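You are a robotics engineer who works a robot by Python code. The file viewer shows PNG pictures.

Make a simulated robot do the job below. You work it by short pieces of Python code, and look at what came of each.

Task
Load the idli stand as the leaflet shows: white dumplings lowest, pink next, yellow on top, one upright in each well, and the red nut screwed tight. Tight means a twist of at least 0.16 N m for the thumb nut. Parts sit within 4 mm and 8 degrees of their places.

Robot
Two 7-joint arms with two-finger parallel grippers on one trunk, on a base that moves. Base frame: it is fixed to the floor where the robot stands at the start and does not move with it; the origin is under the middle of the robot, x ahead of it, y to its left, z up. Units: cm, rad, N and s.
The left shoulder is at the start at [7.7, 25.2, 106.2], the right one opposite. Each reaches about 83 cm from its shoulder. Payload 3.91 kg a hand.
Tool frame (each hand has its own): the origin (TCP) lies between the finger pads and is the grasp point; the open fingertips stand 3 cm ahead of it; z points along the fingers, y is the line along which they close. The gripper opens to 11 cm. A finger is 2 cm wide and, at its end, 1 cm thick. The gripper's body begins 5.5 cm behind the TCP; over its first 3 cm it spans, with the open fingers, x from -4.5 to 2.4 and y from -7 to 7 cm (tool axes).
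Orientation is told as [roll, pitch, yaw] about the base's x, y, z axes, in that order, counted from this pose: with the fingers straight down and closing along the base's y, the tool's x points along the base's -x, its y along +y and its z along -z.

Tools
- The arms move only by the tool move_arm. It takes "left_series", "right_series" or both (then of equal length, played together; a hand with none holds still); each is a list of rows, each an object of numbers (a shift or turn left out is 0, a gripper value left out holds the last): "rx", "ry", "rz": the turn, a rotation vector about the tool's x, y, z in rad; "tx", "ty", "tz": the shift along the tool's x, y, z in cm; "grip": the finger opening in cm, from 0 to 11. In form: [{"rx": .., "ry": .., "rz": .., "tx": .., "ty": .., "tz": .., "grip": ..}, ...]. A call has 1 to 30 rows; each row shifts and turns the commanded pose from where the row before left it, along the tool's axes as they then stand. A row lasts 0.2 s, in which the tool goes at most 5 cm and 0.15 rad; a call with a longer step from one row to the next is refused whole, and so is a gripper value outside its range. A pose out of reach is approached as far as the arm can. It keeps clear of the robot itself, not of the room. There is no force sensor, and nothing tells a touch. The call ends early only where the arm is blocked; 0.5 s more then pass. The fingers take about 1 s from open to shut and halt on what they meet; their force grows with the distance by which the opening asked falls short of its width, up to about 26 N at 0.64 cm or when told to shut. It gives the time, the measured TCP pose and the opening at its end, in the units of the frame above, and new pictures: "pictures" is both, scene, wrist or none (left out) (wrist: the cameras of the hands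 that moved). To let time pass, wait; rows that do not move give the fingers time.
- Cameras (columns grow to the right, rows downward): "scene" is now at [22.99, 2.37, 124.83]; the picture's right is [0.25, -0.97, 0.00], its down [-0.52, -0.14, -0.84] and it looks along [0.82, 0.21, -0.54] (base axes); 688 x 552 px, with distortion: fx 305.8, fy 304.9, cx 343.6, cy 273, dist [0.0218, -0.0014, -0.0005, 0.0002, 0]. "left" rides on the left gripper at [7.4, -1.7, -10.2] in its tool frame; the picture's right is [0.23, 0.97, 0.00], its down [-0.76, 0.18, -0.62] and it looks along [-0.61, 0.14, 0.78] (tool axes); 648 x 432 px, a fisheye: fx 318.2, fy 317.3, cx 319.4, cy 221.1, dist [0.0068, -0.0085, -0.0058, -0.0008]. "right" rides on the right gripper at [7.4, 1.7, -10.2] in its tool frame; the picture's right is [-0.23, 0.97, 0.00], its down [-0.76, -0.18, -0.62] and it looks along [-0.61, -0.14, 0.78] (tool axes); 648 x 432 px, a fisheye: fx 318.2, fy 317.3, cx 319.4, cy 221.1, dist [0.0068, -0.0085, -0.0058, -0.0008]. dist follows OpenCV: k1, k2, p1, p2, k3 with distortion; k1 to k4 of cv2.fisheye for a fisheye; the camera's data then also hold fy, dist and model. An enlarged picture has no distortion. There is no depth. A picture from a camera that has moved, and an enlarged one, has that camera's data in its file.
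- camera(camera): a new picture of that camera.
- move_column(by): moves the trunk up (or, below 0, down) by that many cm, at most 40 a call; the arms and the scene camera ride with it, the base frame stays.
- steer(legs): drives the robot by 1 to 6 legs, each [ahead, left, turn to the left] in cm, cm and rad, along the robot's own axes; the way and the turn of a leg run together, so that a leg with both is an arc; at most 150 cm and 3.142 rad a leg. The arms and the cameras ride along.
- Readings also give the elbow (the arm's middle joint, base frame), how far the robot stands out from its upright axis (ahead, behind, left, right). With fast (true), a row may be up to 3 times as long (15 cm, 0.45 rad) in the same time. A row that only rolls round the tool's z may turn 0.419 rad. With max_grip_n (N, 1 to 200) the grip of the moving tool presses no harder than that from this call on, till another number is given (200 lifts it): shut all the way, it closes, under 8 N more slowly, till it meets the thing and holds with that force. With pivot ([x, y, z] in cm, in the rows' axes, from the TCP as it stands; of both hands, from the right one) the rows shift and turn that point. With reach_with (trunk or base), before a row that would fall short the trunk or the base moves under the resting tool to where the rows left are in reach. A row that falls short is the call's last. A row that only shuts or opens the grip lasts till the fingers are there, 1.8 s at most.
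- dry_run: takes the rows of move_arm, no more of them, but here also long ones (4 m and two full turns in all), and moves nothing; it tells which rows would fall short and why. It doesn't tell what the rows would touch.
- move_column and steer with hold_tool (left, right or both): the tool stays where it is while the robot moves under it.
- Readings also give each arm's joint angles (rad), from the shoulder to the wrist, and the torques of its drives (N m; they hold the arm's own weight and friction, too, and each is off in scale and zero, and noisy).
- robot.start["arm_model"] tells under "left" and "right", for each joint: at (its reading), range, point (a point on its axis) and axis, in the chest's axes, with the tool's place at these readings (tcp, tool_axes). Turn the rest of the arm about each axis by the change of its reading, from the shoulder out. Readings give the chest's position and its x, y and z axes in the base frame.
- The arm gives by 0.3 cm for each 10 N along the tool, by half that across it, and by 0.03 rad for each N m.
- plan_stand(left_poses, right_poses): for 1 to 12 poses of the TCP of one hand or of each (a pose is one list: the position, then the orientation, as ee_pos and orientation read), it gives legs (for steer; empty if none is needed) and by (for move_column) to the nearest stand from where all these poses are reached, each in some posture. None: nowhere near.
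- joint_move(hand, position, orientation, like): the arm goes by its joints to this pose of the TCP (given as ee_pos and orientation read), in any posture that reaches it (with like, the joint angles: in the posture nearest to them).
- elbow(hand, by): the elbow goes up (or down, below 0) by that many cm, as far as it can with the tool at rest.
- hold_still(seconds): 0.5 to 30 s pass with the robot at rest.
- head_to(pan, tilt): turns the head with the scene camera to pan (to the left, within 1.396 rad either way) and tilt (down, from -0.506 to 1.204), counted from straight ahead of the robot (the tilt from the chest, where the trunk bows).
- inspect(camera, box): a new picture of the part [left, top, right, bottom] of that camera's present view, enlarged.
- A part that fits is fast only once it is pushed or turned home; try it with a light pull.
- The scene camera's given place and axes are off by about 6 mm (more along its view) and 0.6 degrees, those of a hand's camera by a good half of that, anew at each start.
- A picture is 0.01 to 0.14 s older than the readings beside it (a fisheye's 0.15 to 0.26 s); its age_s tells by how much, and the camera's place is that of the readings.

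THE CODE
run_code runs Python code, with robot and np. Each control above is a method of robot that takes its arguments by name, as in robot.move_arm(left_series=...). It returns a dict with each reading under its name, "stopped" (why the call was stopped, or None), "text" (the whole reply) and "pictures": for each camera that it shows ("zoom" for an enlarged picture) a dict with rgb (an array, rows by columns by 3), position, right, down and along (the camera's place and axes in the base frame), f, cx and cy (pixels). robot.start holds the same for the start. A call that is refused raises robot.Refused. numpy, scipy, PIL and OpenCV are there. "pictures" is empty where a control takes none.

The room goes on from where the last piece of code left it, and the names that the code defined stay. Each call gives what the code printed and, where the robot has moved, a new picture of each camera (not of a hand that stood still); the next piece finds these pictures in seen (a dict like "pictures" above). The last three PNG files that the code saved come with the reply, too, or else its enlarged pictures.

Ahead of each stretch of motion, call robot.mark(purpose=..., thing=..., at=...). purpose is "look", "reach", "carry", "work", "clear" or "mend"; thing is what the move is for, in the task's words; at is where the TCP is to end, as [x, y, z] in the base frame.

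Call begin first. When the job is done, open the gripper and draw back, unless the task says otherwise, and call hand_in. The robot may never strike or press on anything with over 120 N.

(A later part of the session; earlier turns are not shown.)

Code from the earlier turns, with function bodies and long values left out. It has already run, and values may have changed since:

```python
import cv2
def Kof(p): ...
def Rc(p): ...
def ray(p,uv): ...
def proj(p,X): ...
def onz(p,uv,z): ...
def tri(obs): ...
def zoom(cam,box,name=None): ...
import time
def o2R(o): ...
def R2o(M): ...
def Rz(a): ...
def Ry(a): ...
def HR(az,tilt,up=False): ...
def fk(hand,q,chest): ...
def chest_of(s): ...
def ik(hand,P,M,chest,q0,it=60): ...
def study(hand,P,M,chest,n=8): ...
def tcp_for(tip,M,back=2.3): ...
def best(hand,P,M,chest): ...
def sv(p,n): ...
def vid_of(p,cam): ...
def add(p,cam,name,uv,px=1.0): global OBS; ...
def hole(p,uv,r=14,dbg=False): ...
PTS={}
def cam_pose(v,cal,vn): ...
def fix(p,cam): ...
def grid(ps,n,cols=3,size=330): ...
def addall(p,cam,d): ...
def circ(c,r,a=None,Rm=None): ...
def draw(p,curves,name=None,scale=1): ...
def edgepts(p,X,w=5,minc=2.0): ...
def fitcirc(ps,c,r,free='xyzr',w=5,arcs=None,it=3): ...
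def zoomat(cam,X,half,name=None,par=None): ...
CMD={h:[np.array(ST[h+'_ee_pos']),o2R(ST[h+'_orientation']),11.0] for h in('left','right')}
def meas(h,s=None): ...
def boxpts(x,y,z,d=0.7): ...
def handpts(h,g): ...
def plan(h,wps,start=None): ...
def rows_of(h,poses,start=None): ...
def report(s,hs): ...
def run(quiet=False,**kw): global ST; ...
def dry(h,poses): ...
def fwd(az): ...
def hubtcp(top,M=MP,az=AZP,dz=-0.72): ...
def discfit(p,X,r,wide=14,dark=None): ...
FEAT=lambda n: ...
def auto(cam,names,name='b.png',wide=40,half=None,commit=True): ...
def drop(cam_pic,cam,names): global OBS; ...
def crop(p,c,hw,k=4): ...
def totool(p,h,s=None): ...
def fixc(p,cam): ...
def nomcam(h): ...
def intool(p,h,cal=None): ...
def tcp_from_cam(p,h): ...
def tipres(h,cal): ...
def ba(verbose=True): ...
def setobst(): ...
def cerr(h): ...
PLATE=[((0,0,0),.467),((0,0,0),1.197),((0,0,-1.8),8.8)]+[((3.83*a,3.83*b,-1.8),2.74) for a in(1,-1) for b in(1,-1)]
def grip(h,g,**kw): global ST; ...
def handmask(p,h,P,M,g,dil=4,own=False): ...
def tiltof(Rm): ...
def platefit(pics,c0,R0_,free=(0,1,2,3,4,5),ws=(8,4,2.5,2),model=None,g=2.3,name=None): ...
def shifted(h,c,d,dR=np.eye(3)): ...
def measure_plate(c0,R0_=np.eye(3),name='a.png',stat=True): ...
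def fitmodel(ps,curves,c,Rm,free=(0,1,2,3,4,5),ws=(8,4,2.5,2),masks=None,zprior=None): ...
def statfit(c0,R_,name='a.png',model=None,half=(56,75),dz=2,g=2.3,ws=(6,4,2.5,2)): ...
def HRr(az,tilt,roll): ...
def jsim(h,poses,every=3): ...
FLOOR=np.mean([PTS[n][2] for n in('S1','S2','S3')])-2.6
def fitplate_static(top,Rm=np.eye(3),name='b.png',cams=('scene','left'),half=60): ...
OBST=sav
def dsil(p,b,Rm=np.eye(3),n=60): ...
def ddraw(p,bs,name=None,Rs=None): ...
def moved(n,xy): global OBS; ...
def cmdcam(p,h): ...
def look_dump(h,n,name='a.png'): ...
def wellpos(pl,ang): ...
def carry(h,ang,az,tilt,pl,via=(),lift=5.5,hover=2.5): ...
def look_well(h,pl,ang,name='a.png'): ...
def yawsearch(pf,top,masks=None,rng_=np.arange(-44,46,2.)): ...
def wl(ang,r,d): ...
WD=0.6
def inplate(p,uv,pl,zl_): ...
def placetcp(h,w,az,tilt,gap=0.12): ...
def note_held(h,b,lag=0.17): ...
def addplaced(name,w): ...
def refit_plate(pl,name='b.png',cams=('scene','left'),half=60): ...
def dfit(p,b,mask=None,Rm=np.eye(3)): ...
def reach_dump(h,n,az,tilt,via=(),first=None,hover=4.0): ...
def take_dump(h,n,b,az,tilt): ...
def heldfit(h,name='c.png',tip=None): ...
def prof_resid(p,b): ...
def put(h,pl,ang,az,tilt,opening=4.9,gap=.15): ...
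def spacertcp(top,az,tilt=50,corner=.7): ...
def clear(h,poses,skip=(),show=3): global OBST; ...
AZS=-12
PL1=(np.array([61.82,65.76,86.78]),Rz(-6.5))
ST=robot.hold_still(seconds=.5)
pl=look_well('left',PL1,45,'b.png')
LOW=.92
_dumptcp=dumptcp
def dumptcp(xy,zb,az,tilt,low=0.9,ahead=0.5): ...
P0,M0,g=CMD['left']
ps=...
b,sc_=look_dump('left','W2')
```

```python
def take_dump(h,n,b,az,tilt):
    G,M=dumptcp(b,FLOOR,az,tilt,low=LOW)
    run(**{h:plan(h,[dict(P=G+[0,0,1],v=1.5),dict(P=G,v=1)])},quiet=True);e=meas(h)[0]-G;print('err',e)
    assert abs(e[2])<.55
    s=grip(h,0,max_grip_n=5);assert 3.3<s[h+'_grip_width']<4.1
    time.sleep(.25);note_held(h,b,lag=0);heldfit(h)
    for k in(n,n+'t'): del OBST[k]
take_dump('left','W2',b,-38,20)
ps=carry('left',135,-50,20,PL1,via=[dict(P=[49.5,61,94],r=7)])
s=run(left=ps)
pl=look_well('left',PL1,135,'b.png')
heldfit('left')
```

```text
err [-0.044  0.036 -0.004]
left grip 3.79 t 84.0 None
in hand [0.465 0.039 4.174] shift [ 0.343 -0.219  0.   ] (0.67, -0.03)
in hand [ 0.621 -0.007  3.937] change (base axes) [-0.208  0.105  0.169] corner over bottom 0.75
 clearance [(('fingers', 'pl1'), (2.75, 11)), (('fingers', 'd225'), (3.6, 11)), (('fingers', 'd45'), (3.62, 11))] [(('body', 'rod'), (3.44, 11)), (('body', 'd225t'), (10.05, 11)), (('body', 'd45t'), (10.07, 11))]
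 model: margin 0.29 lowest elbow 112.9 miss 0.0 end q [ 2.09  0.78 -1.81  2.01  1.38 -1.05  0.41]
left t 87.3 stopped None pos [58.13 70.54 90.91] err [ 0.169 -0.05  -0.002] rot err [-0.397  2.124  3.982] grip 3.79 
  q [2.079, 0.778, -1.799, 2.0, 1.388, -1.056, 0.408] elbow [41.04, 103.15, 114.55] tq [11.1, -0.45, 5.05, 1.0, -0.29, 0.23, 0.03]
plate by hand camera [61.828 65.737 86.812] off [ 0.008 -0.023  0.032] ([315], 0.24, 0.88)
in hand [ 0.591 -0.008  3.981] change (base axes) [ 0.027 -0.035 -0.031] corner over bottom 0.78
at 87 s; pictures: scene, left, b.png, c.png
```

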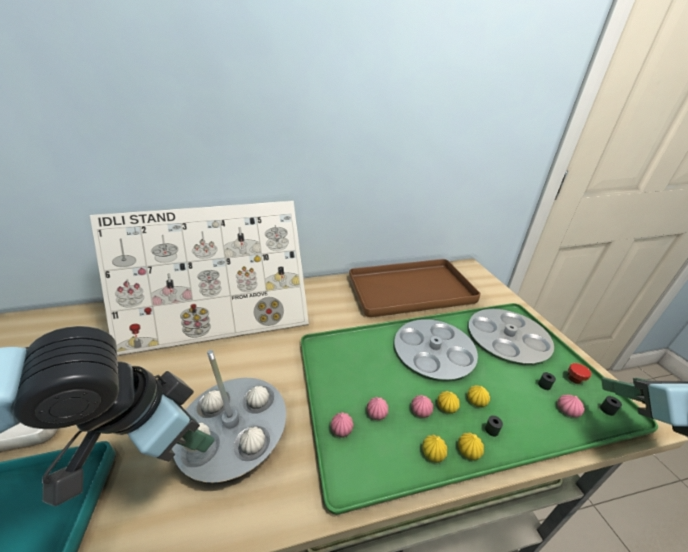

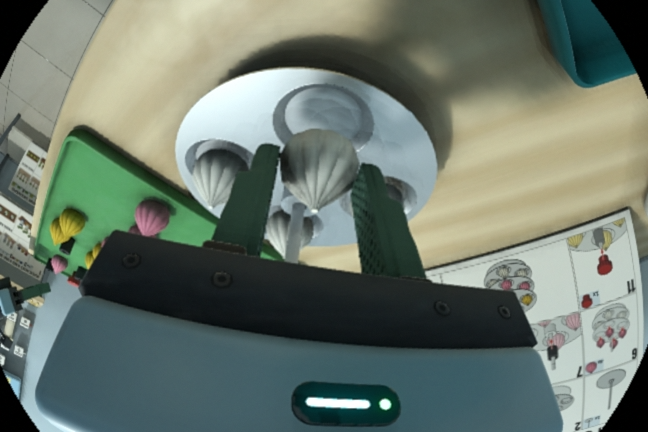

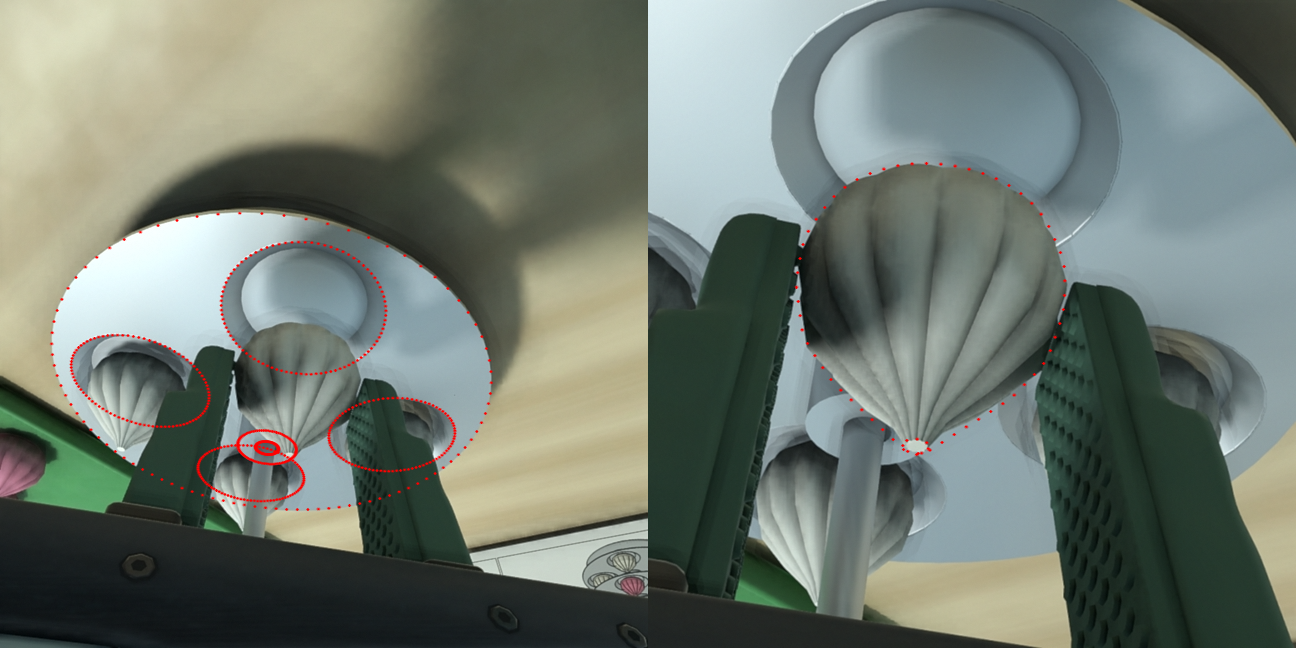

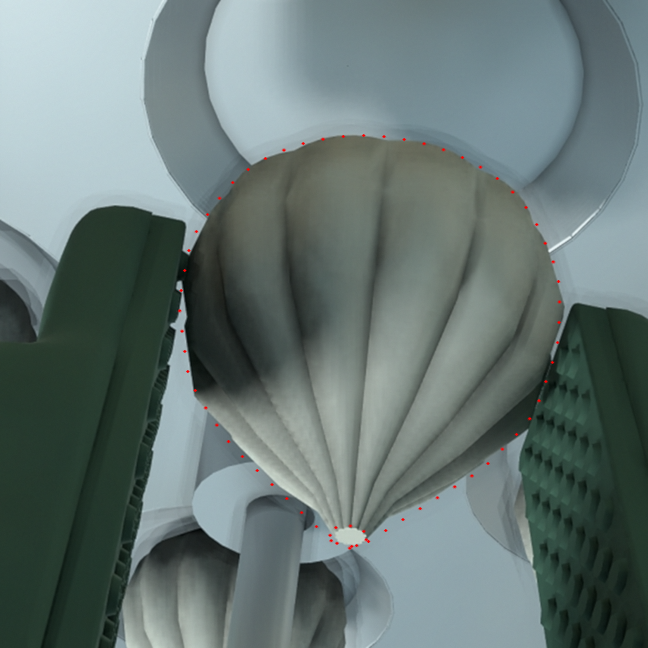

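```python
w=put('left',pl,135,-50,20,gap=.17)
addplaced('d135',wellpos(PL1,135))
MO=HR(-60,60);camp=np.r_[PTS['RT'][:2]-29*fwd(-60)[:2],102.3];left=np.cross([0,0,1],fwd(-60))
PO=camp-MO@[7.4,0,-10.2];print(PO)
def to_post():
    P0,M0,g=CMD['left']
    ps=plan('left',[dict(P=P0+[0,0,4.5]-M0[:,2]*3,v=2.5,r=3),dict(P=PO,M=MO)]);ps=[(P,M_,(g if i<4 else 11)) for i,(P,M_,_) in enumerate(ps)]
    clear('left',ps);jsim('left',ps);dry('left',ps);return ps
ps=to_post()
```

```text
fingertip over plate 0.35
left grip 4.88 t 88.8 None
plate now [ 0.08  -0.034  0.11 ] (array([-0.16, -0.05]), np.float64(-6.8)) ([218], 0.21, 0.94)
[ 53.549  79.984 103.609]
 clearance [(('fingers', 'd135'), (1.35, 0)), (('fingers', 'd135t'), (1.55, 0)), (('fingers', 'pl1'), (2.57, 0))] [(('body', 'rod'), (3.77, 0)), (('body', 'd135t'), (8.11, 0)), (('body', 'd135'), (9.28, 0))]
 model: margin 0.25 lowest elbow 114.0 miss 0.0 end q [ 2.03  1.46 -1.6   2.27  1.95 -0.54 -0.47]
every row is in reach
at 89 s; pictures: scene, left, a.png
```

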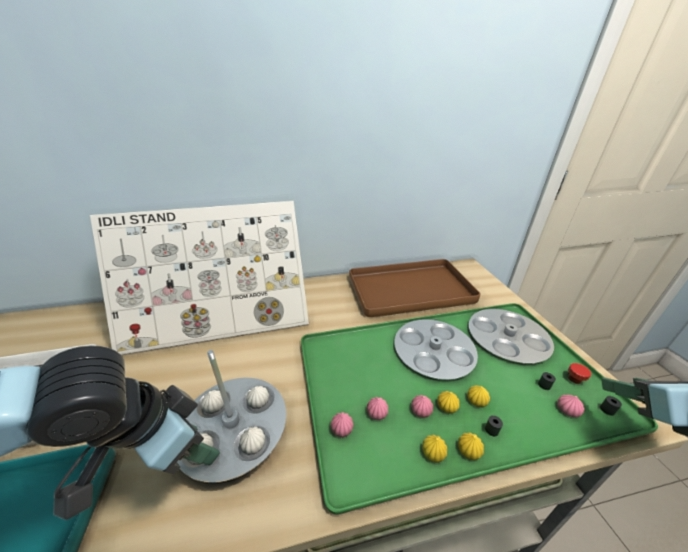

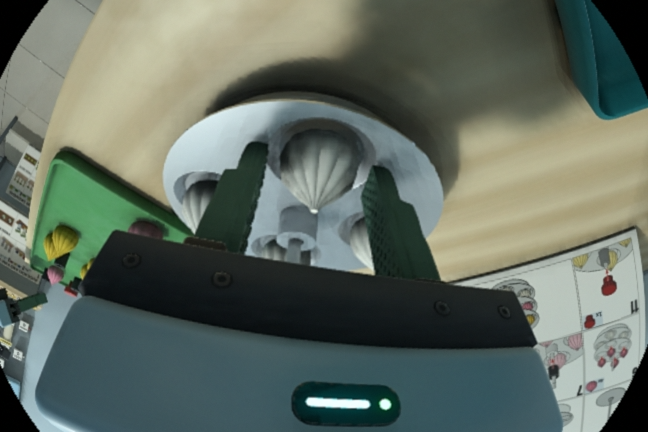

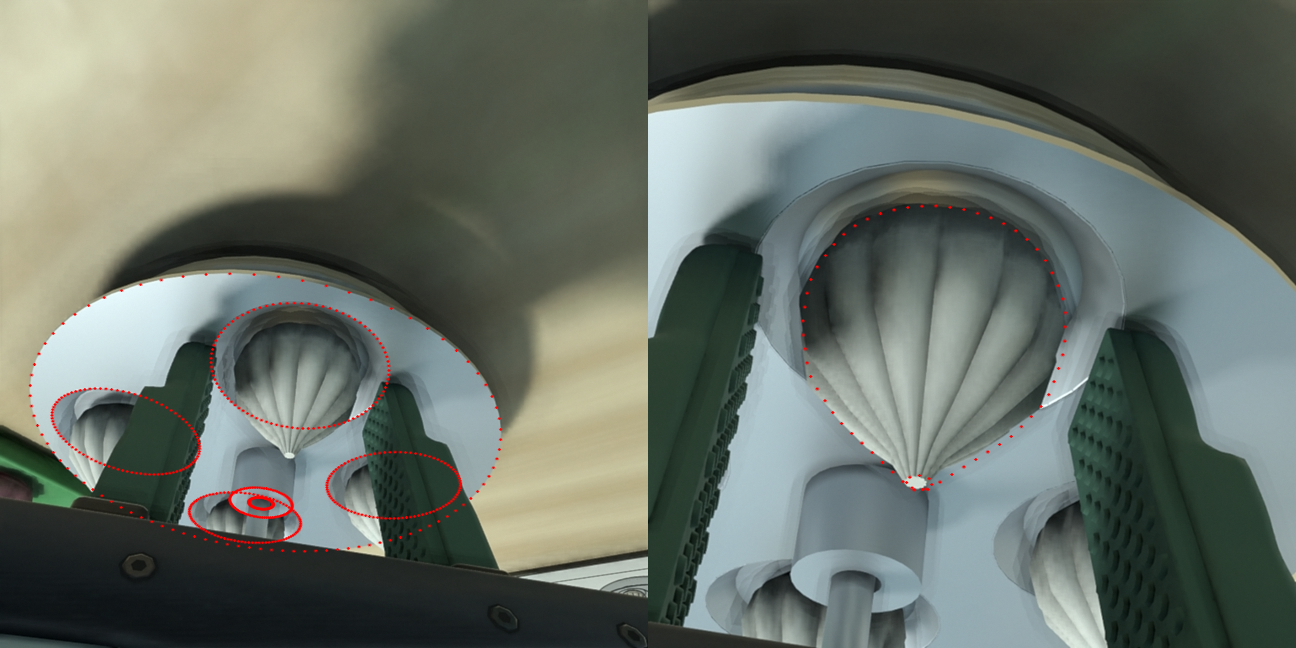

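```python
robot.mark(purpose='clear',thing='white dumpling',at=PO.round(1).tolist())
s=run(left=ps);time.sleep(.3);print(ST['stands out'])
PL1=refit_plate(PL1,cams=('scene','left'),half=75)
SPACER=[((0,0,0),.45),((0,0,0),1.1)]
def look_round(h,n,model,name='a.png',z0=None):
    time.sleep(.2);par=robot.camera(camera=h)['pictures'][h];c0=PTS[n].copy();u=proj(cmdcam(par,h),c0)
    x0=int(np.clip(u[0]-54,0,540));y0=int(np.clip(u[1]-54,0,324));z=cmdcam(zoom(h,[x0,y0,x0+108,y0+108]),h)
    uv,sc_=discfit(z,c0,model[0][1],150,True);c=onz(z,uv,c0[2])
    c,Rm,q=fitmodel([z],model,c,np.eye(3),free=(0,1,2),ws=(8,4,2.5),masks=[handmask(z,h,*CMD[h],own=True)])
    c2=onz(z,proj(z,c),c0[2]);print(n,'found at',c2,'off',(c2-c0)[:2],'by size z',(c[2]-c0[2]).round(2),q,round(sc_,1))
    draw(z,[circ(cc,r)+c for cc,r in model],name);return c2,c
c2,c=look_round('right','S3',SPACER)
```

```text
left t 91.1 stopped None pos [ 53.72  80.11 103.45] err [ 0.171  0.126 -0.159] rot err [-0.317 -3.062  1.53 ] grip 11.02 
  q [2.004, 1.461, -1.593, 2.26, 1.95, -0.539, -0.48] elbow [22.11, 114.72, 114.24] tq [6.02, -0.14, 4.55, 0.54, 0.33, 0.57, 0.0]
[51.9, 28.8, 64.7, 64.1]
plate [61.575 65.728 87.202] (array([0.16, 0.67]), np.float64(-7.0)) ([743, 244], 0.33, 0.86)
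S3 found at [51.717  0.506 84.852] off [-0.099 -0.011] by size z -0.13 ([320], 1.2, 0.5) 2.8
at 91 s; pictures: scene, left, b.png, a.png
```

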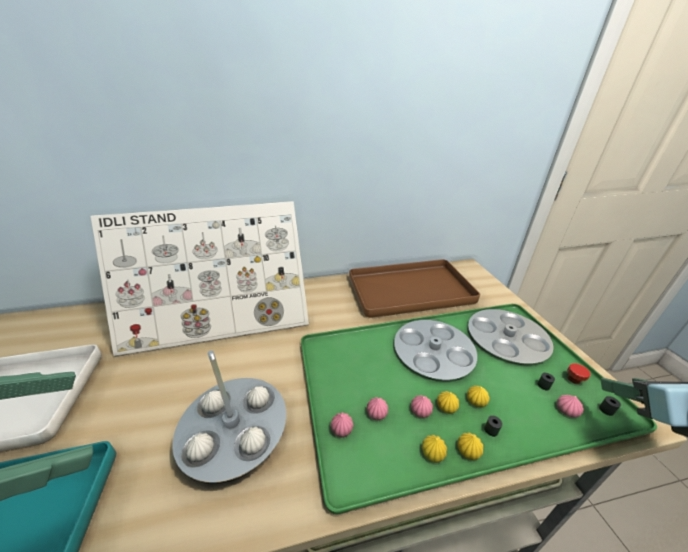

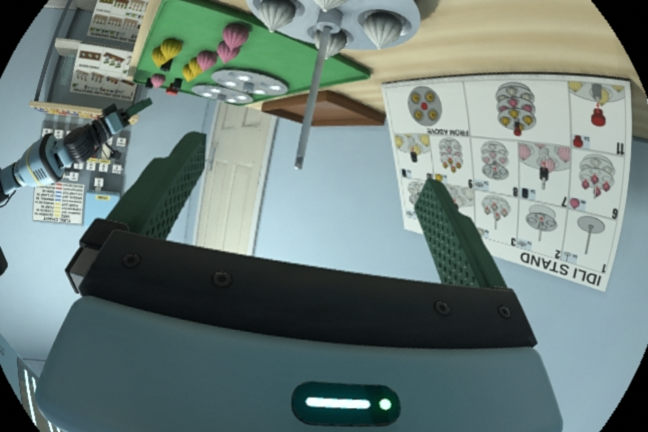

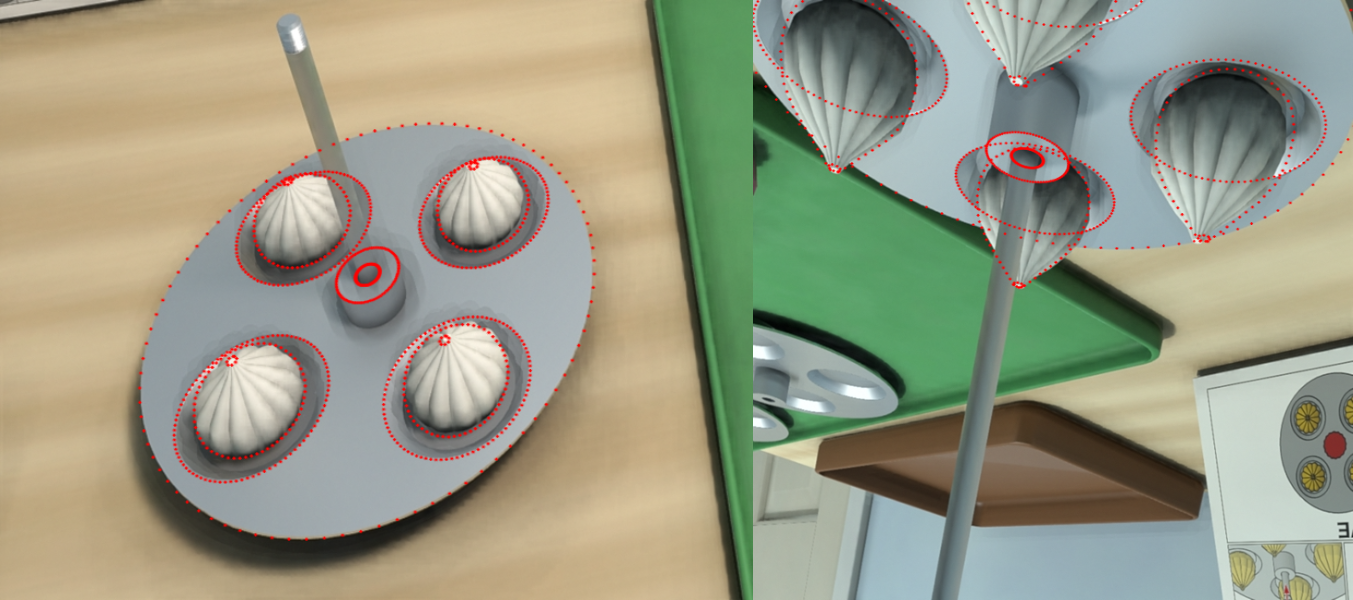

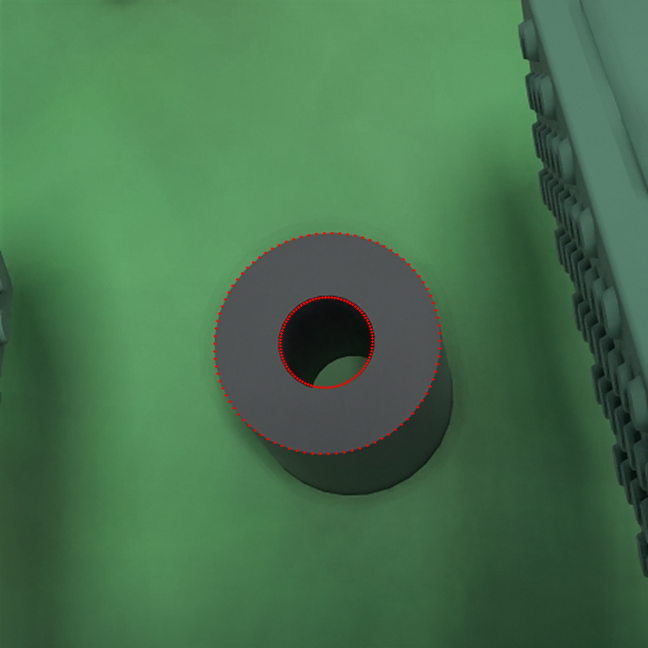

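```python
PL1=(np.array([61.8,65.75,86.82]),Rz(-6.8))
SPACER=[((0,0,0),.467),((0,0,0),1.1)]
G,M=spacertcp(c2,AZS)
robot.mark(purpose='reach',thing='spacer',at=G.round(1).tolist())
s=run(right=plan('right',[dict(P=G+[0,0,1],v=1.5),dict(P=G,v=1)]));assert abs(meas('right')[0][2]-G[2])<.5
s=grip('right',0,max_grip_n=20);time.sleep(.25);del OBST['S3']
def held_round(model,c0,name='a.png'):
    P,M,g=CMD['right'];z=cmdcam(zoom('right',[272,128,380,236]),'right')
    uv,sc_=discfit(z,c0,model[0][1],60,True);c=onz(z,uv,c0[2])
    c,Rm,q=fitmodel([z],model,c,np.eye(3),free=(0,1,2),ws=(8,4,2.5),masks=[handmask(z,'right',P,M,2.1,own=True)])
    print('top in hand',M.T@(c-P),q);draw(z,[circ(cc,r)+c for cc,r in model]+[circ(c-[0,0,2.6],1.1)],name);return M.T@(c-P)
SH=held_round(SPACER,c2,'c.png')
MS=HR(30,50,1);top=PTS['RT']+[0,0,2.6+.6];T=top-MS@SH
robot.mark(purpose='carry',thing='spacer',at=(PL1[0]+[0,0,2.6]-MS@SH).round(1).tolist())
ps=plan('right',[dict(P=G+[0,0,7],v=2.5,r=4),dict(P=[57,38,104],M=HR(14,50,1),r=10),dict(P=T+[-1,-4,2.0],M=MS,r=2),dict(P=T,v=1.5)])
clear('right',[(P,M_,2.2) for P,M_,g in ps[2:]]);jsim('right',ps);dry('right',ps)
```

```text
right t 92.2 stopped None pos [50.2   0.81 85.71] err [ 0.102 -0.04   0.064] rot err [ 0.978 -1.574  0.38 ] grip 4.25 
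  q [1.655, 1.766, -1.81, 2.047, 0.216, -0.454, -1.695] elbow [11.02, -1.83, 114.85] tq [6.33, 4.35, 5.64, -0.57, -0.17, 0.19, 0.26]
right grip 2.08 t 93.3 None
top in hand [ 0.32  -0.055  1.859] ([249], 0.23, 0.99)
 clearance [(('fingers', 'rod'), (1.59, 19)), (('fingers', 'P4t'), (4.68, 0)), (('fingers', 'P4'), (5.65, 0))] [(('body', 'rod'), (9.11, 19)), (('body', 'table'), (10.2, 0)), (('body', 'P4t'), (10.47, 0))]
 model: margin 0.03 lowest elbow 110.9 miss 0.0 end q [ 1.93  0.21 -1.37  1.89  0.75 -1.39 -2.  ]
every row is in reach
at 93 s; pictures: scene, right, c.png
```

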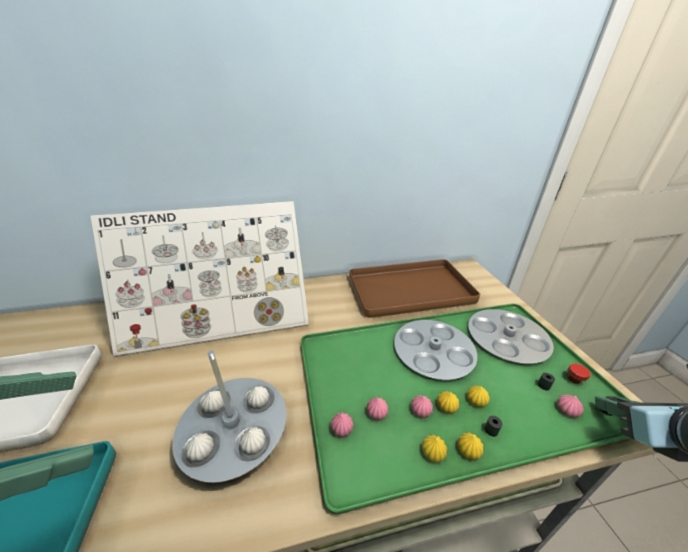

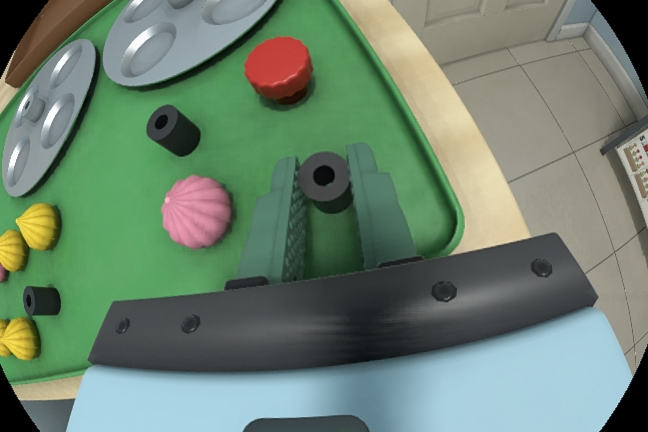

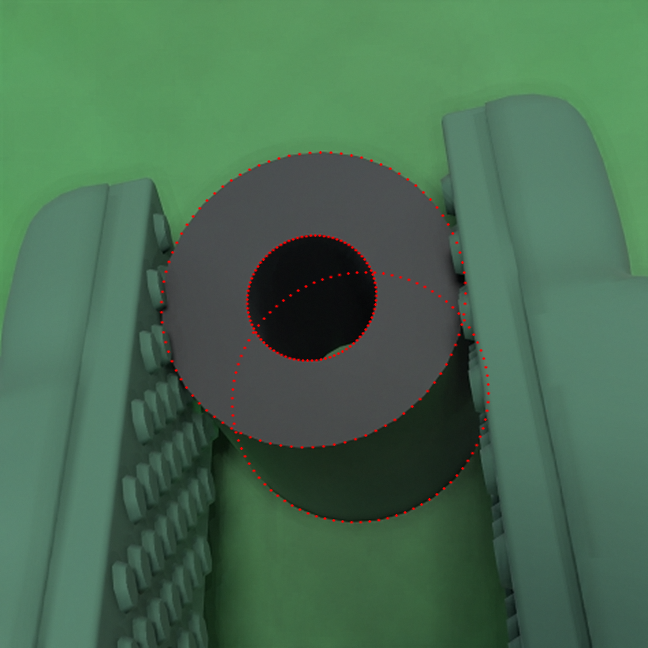

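```python
ps=plan('right',[dict(P=G+[0.5,0,7],v=2.5,r=4),dict(P=[62,32,102],M=HR(10,50,1),r=10),dict(P=T+[0,-4,1.8],M=MS,r=2),dict(P=T,v=1.5)])
jsim('right',ps);s=run(right=ps);time.sleep(.35)
def upright(p,X,half=3.5,n=700):
    "the picture redrawn as seen level toward X, verticals upright; returns the image and the plane's axes"
    d=np.array(X)-p['position'];d[2]=0;d/=np.linalg.norm(d);r=np.cross(d,[0,0,1.])
    g=np.linspace(-half,half,n);U,V=np.meshgrid(g,-g);W=np.array(X)+U[...,None]*r+V[...,None]*np.array([0,0,1.])
    uv=proj(p,W.reshape(-1,3)).reshape(n,n,2).astype(np.float32)
    return cv2.remap(p['rgb'],uv[...,0],uv[...,1],cv2.INTER_CUBIC),r,d
zl=fix(zoomat('left',PTS['RT']+[0,0,.8],54),'left');im,r_,d_=upright(zl,PTS['RT']+[0,0,.8]);sv(im,'a.png');print(r_,d_)
z=cmdcam(zoom('right',[272,140,390,258]),'right');P,M,g=CMD['right'];c=P+M@SH
draw(z,[circ(c,1.1),circ(c-[0,0,2.6],1.1)]+[np.c_[np.full(30,c[0]),np.full(30,c[1]),np.linspace(c[2]-3,c[2]-18,30)]],'b.png')
```

```text
model: margin 0.19 lowest elbow 110.7 miss 0.0 end q [ 1.94  0.21 -1.38  1.89  0.75 -1.38 -2.  ]
right t 98.2 stopped None pos [ 60.4   64.87 105.8 ] err [0.001 0.009 0.231] rot err [ 3.22  -4.302 -0.238] grip 2.08 
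  q [1.957, 0.209, -1.382, 1.899, 0.759, -1.379, -1.99] elbow [47.8, 27.01, 111.87] tq [23.36, 0.07, 6.89, -0.52, -0.4, 0.38, 0.22]
[-0.836 -0.549  0.   ] [ 0.549 -0.836  0.   ]
at 98 s; pictures: scene, right, a.png, b.png
```

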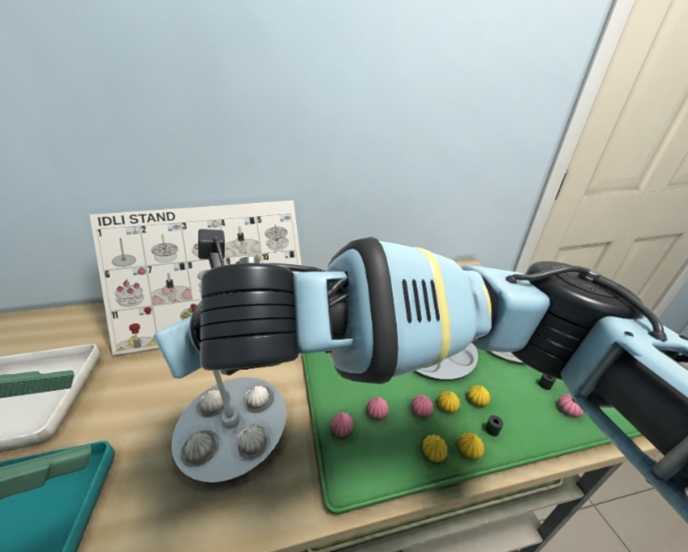

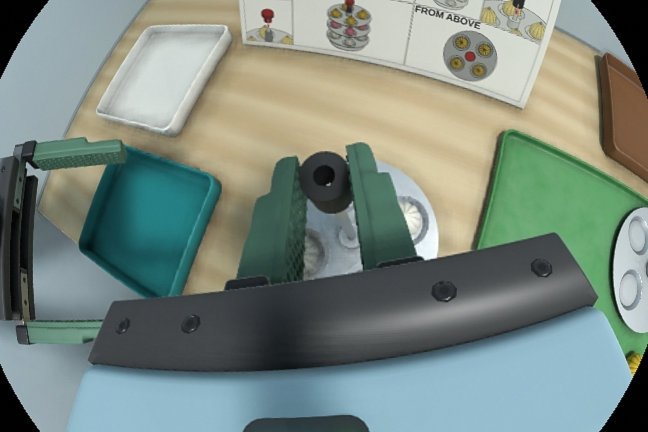

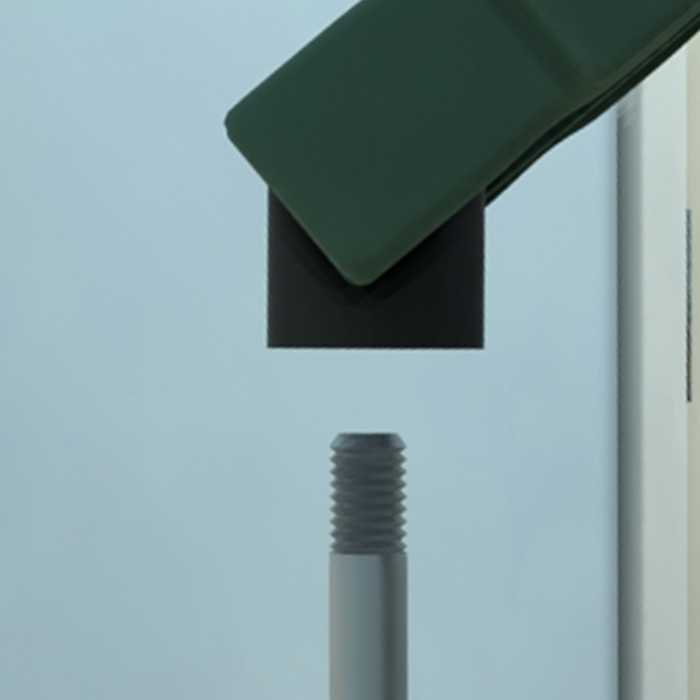

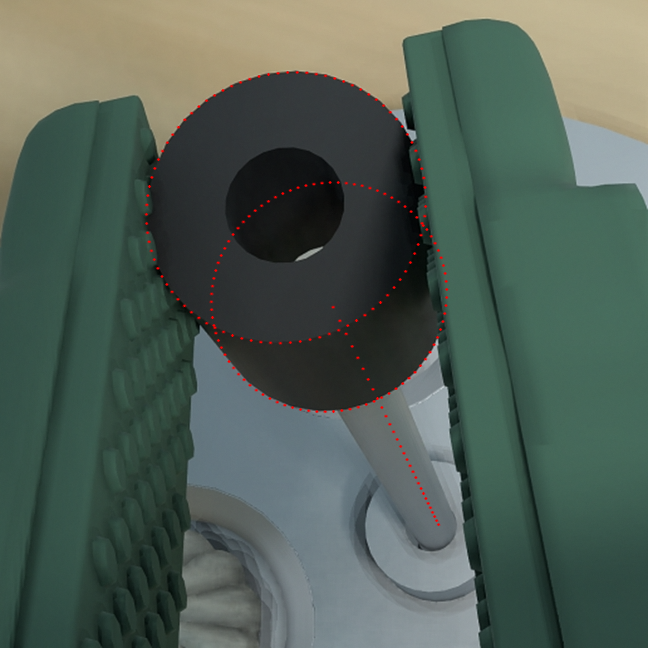

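```python
def side_spacer(name='a.png'):
    X=PTS['RT']+[0,0,.3];zl=fix(zoomat('left',X,54),'left');im,r,d=upright(zl,X,3.0,600);g=cv2.GaussianBlur(im.astype(np.float32).mean(2),(0,0),1)
    def span(row,lo,hi):
        v=np.gradient(g[row-4:row+5].mean(0));a_=lo+np.argmin(v[lo:300]);b_=300+np.argmax(v[300:hi]);return (a_+b_)/2,b_-a_
    col=g[:,205:225].mean(1);v=np.gradient(col);bot=100+int(np.argmax(v[100:520]))
    sc_,sw=span(bot-12,160,440);rc,rw=span(575,230,370)
    tip=bot+8+int(np.argmin(np.gradient(g[bot+8:,int(rc)-12:int(rc)+12].mean(1))[:120]))
    print('side: part-rod %.3f (widths %d %d) gap %.2f'%((sc_-rc)/100,sw,rw,(tip-bot)/100));return im,r,(sc_-rc)/100
def top_rod(c,zs=(3.0+3.5,16)):
    z=cmdcam(zoom('right',[285,160,393,268]),'right');d=c-z['position'];d[2]=0;d/=np.linalg.norm(d);r=np.cross(d,[0,0,1.])
    U,V=np.meshgrid(np.linspace(-1.5,1.5,300),np.linspace(-2.6,-18,600));W=c+U[...,None]*r+V[...,None]*np.array([0,0,1.])
    uv=proj(z,W.reshape(-1,3)).reshape(600,300,2).astype(np.float32);im=cv2.remap(z['rgb'],uv[...,0],uv[...,1],cv2.INTER_CUBIC)
    im=np.clip((im.astype(float)-im.mean())*2+128,0,255).astype(np.uint8)
    for x in(110,190): im[::10,x]=(255,0,0)
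    print('top: right is',r);return im,r
def align_view():
    P,M,g=CMD['right'];i1,r1,o1=side_spacer();i2,r2_=top_rod(P+M@SH);sv(np.hstack([i1,cv2.resize(i2,(600,600))]),'a.png');return r1,o1,r2_
s=run(right=plan('right',[dict(P=CMD['right'][0]+[0,.13,-.6],n=2)]));time.sleep(.35)
r1,o1,r2_=align_view()
```

```text
right t 98.9 stopped None pos [ 60.32  64.95 105.  ] err [-0.079 -0.041  0.031] rot err [ 4.331 -3.662  1.297] grip 2.08 
  q [1.948, 0.206, -1.391, 1.895, 0.747, -1.372, -1.984] elbow [47.93, 27.14, 111.6] tq [23.71, -0.48, 6.64, -0.72, -0.49, 0.32, 0.28]
side: part-rod 0.000 (widths 217 79) gap 0.36
top: right is [ 0.72  -0.694  0.   ]
at 99 s; pictures: scene, right, a.png
```

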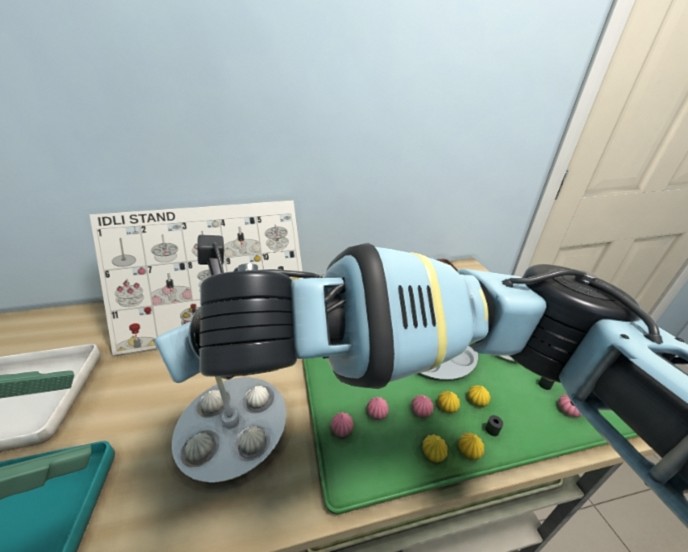

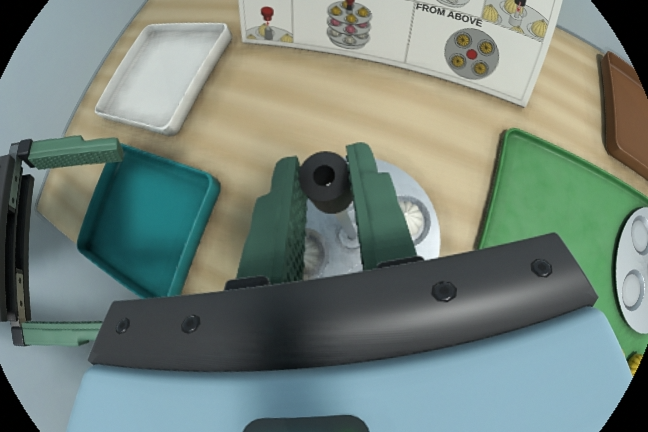

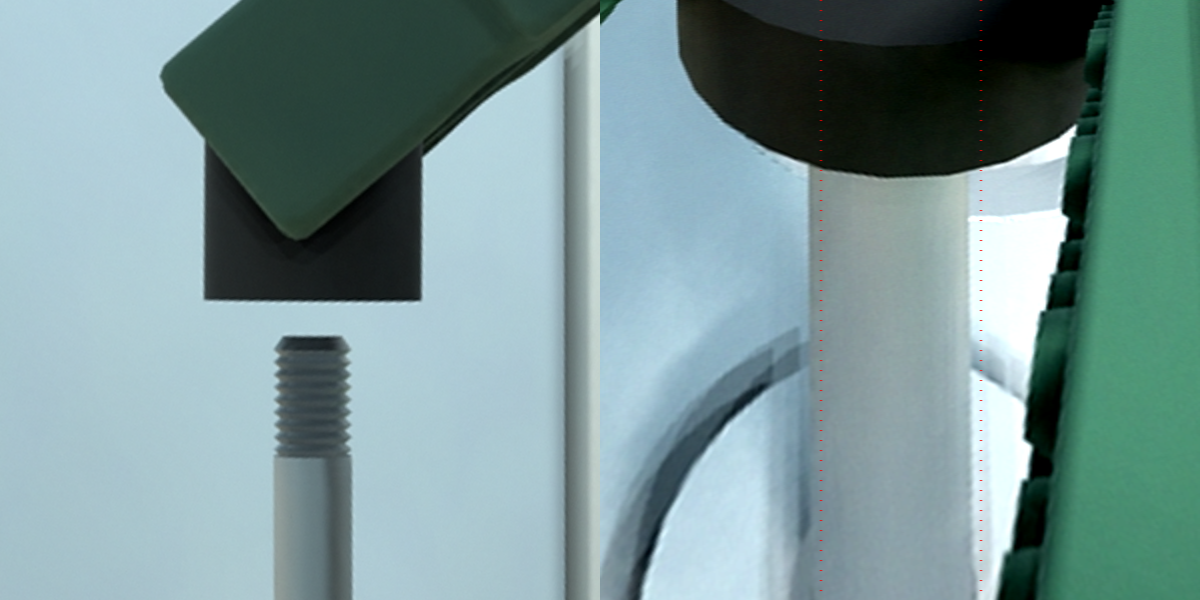

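```python
P=CMD['right'][0]
s=run(right=plan('right',[dict(P=P+[-.03,.04,-.2],n=1),dict(P=P+[-.03,.04,-1.1],v=.3)]));time.sleep(.3)
r1,o1,r2_=align_view()
```

```text
right t 100.0 stopped None pos [ 60.31  65.11 103.94] err [-0.059  0.079  0.071] rot err [ 3.22  -4.302 -0.238] grip 2.08 
  q [1.93, 0.206, -1.407, 1.899, 0.723, -1.363, -1.976] elbow [47.68, 27.12, 111.16] tq [23.56, -0.03, 6.92, -0.39, -0.47, 0.36, 0.26]
side: part-rod -0.010 (widths 218 78) gap 0.45
top: right is [ 0.72  -0.694  0.   ]
at 100 s; pictures: scene, right, a.png
```

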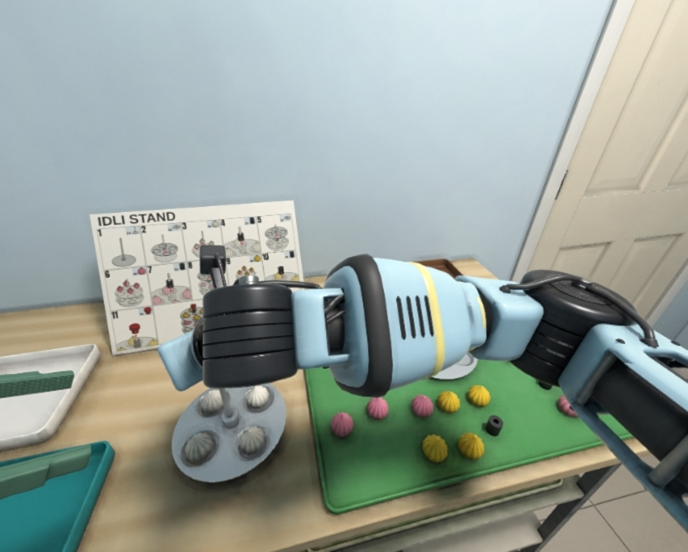

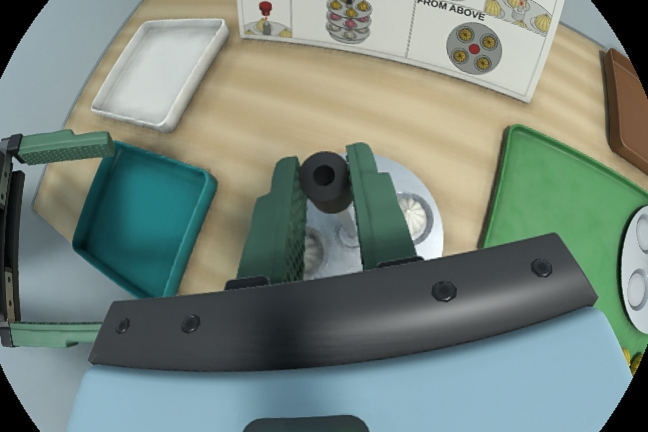

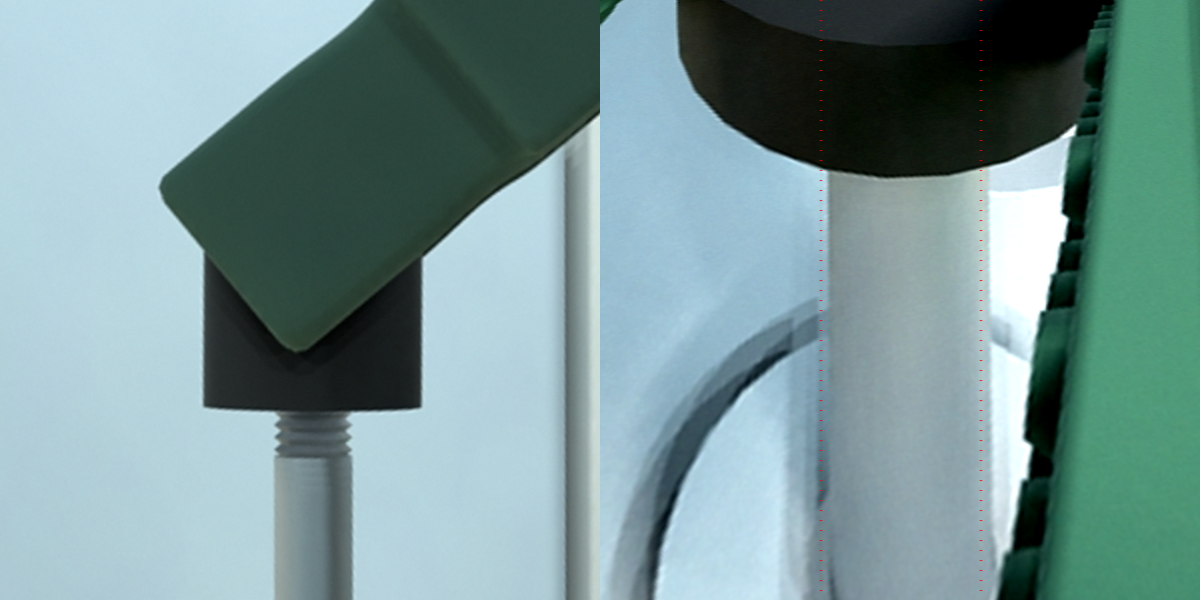

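```python
P=CMD['right'][0]
ps=plan('right',[dict(P=P+[.01,-.02,-12.8],v=1.9),dict(P=P+[.01,-.02,-13.8],v=.5)]);clear('right',[(p_,M_,4.0) for p_,M_,g in ps[-2:]],skip=('rod',))
s=run(right=ps);time.sleep(.3)
z=zoomat('left',PL1[0]+[0,0,1],54);sv(z['rgb'][::-1,::-1].copy(),'a.png')
z=zoom('right',[272,128,380,236],'b.png')
```

```text
clearance [(('fingers', 'd135'), (1.09, 1)), (('fingers', 'd135t'), (1.39, 1)), (('fingers', 'd315'), (1.5, 1))] [(('body', 'd225t'), (3.32, 1)), (('body', 'd225'), (4.1, 1)), (('body', 'pl1'), (5.16, 1))]
right t 102.2 stopped None pos [60.38 65.01 90.32] err [ 0.001 -0.001  0.251] rot err [ 3.717 -5.17  -1.238] grip 2.08 
  q [1.707, 0.218, -1.59, 1.838, 0.421, -1.206, -1.888] elbow [45.94, 27.11, 103.71] tq [21.39, -2.09, 6.03, 2.02, -0.07, 0.41, 0.19]
at 102 s; pictures: scene, right, a.png, b.png
```

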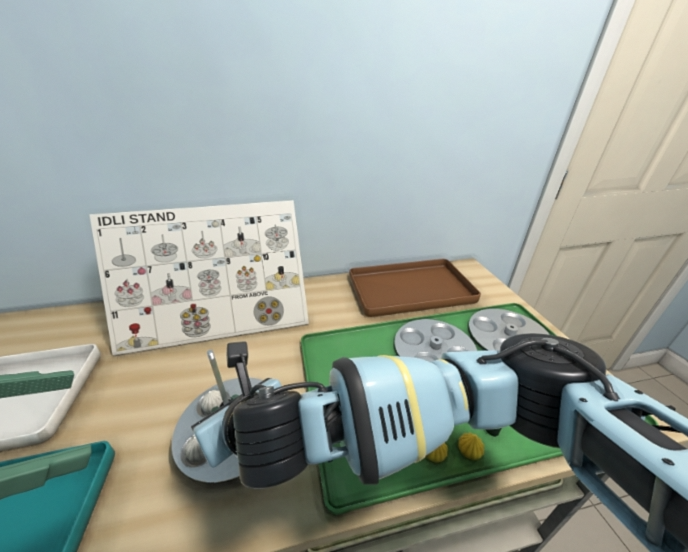

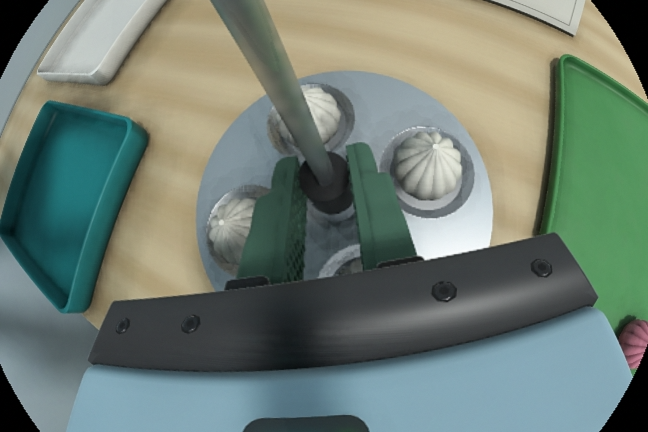

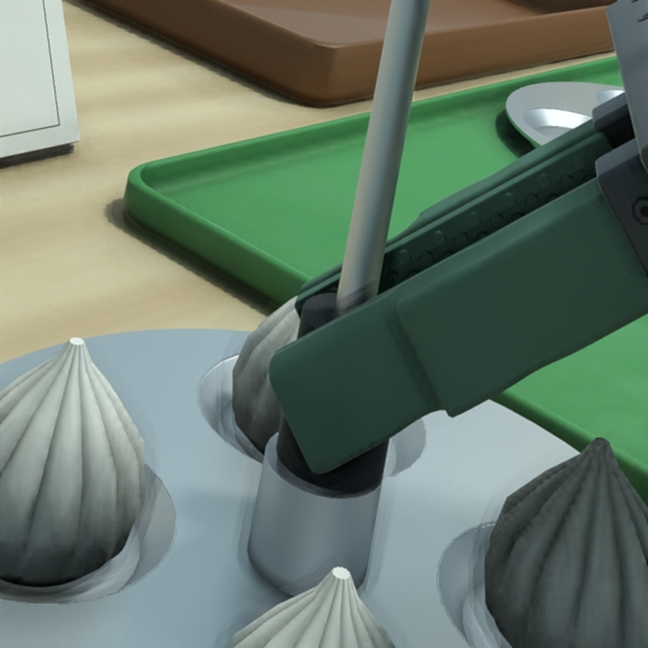

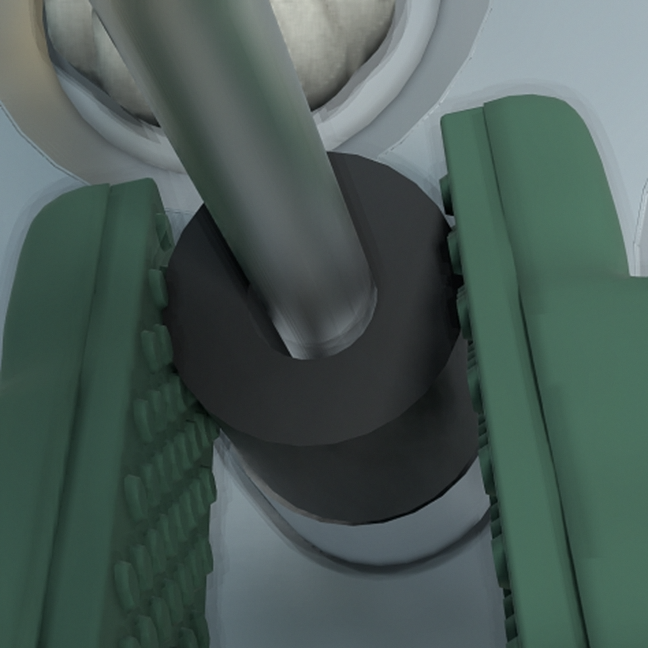

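```python
P0=CMD['right'][0]
robot.mark(purpose='clear',thing='spacer',at=(P0-4*fwd(30)+[0,0,3.5]).round(1).tolist())
grip('right',3.8)
AZ2=22;M2=HR(AZ2,50,1);G=hubtcp(PTS['H2'],M2,AZ2,dz=-.6)
for az in(15,22,30):
    M_=HR(az,50,1);print(az,end='');clear('right',[(hubtcp(PTS['H2'],M_,az,dz=-.6),M_,4.2)],skip=('H2','H2p','table'),show=2)
ps=plan('right',[dict(P=P0-3.5*fwd(30)+[0,0,4],v=2.5,r=3),dict(P=[60,50,96],r=6),dict(P=G+[0,0,7],M=M2,r=2),dict(P=G+[0,0,4],v=1.5)]);ps=[(P,M_,(3.8 if i<3 else 4.4)) for i,(P,M_,g) in enumerate(ps)]
clear('right',ps);jsim('right',ps);dry('right',ps+plan('right',[dict(P=G)],start=ps[-1]))
robot.mark(purpose='reach',thing='second plate',at=G.round(1).tolist())
s=run(right=ps)
def look_plate(top,name='a.png',g=None):
    time.sleep(.3);P,M,g_=CMD['right'];zs=[cmdcam(zoom('right',b_),'right') for b_ in([165,35,520,300],[272,128,380,236])]
    uv,sc_=discfit(zs[1],top,.467,120,True);c=onz(zs[1],uv,top[2])
    c,Rm,q=fitmodel(zs,PLATE,c,np.eye(3) if isinstance(g,type(None)) else g,masks=[handmask(z,'right',P,M,max(g_,2.2),own=True) for z in zs],ws=(14,8,4,2.5,2))
    print('plate',c,'off',c-top,tiltof(Rm),q,'in hand',M.T@(c-P));draw(zs[0],[circ(cc,r)@Rm.T+c for cc,r in PLATE],name);return c,Rm
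c,Rm=look_plate(PTS['H2'])
```

```text
right grip 3.76 t 103.1 None
15 clearance [(('fingers', 'H3p'), (6.09, 0)), (('fingers', 'Y3t'), (6.15, 0))] [(('body', 'Y3t'), (1.78, 0)), (('body', 'Y3'), (2.41, 0))]
22 clearance [(('fingers', 'H3p'), (5.92, 0)), (('fingers', 'Y3t'), (6.34, 0))] [(('body', 'Y3t'), (1.55, 0)), (('body', 'Y3'), (2.27, 0))]
30 clearance [(('fingers', 'H3p'), (5.79, 0)), (('fingers', 'Y4t'), (5.99, 0))] [(('body', 'Y3t'), (2.11, 0)), (('body', 'Y4t'), (2.32, 0))]
 clearance [(('fingers', 'rod'), (1.43, 0)), (('fingers', 'd135t'), (2.0, 0)), (('fingers', 'H2'), (2.83, 14))] [(('body', 'rod'), (4.51, 0)), (('body', 'Y3t'), (4.87, 14)), (('body', 'd225t'), (5.75, 0))]
 model: margin 0.35 lowest elbow 104.2 miss 0.0 end q [ 1.79  1.12 -1.6   1.75  1.03 -0.52 -2.63]
every row is in reach
right t 106.6 stopped None pos [70.29 23.6  90.46] err [0.036 0.133 0.068] rot err [3.558 3.225 1.979] grip 4.38 
  q [1.775, 1.119, -1.593, 1.747, 1.03, -0.524, -2.634] elbow [31.34, 2.63, 110.07] tq [19.86, 2.05, 7.24, -0.39, -0.12, 0.52, 0.27]
plate [71.738 24.008 84.805] off [-0.054 -0.08  -0.258] (array([-0.23,  0.12]), np.float64(-0.0)) ([660, 405], 0.25, 0.94) in hand [-3.265  0.054  4.8  ]
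at 107 s; pictures: scene, right, a.png
```

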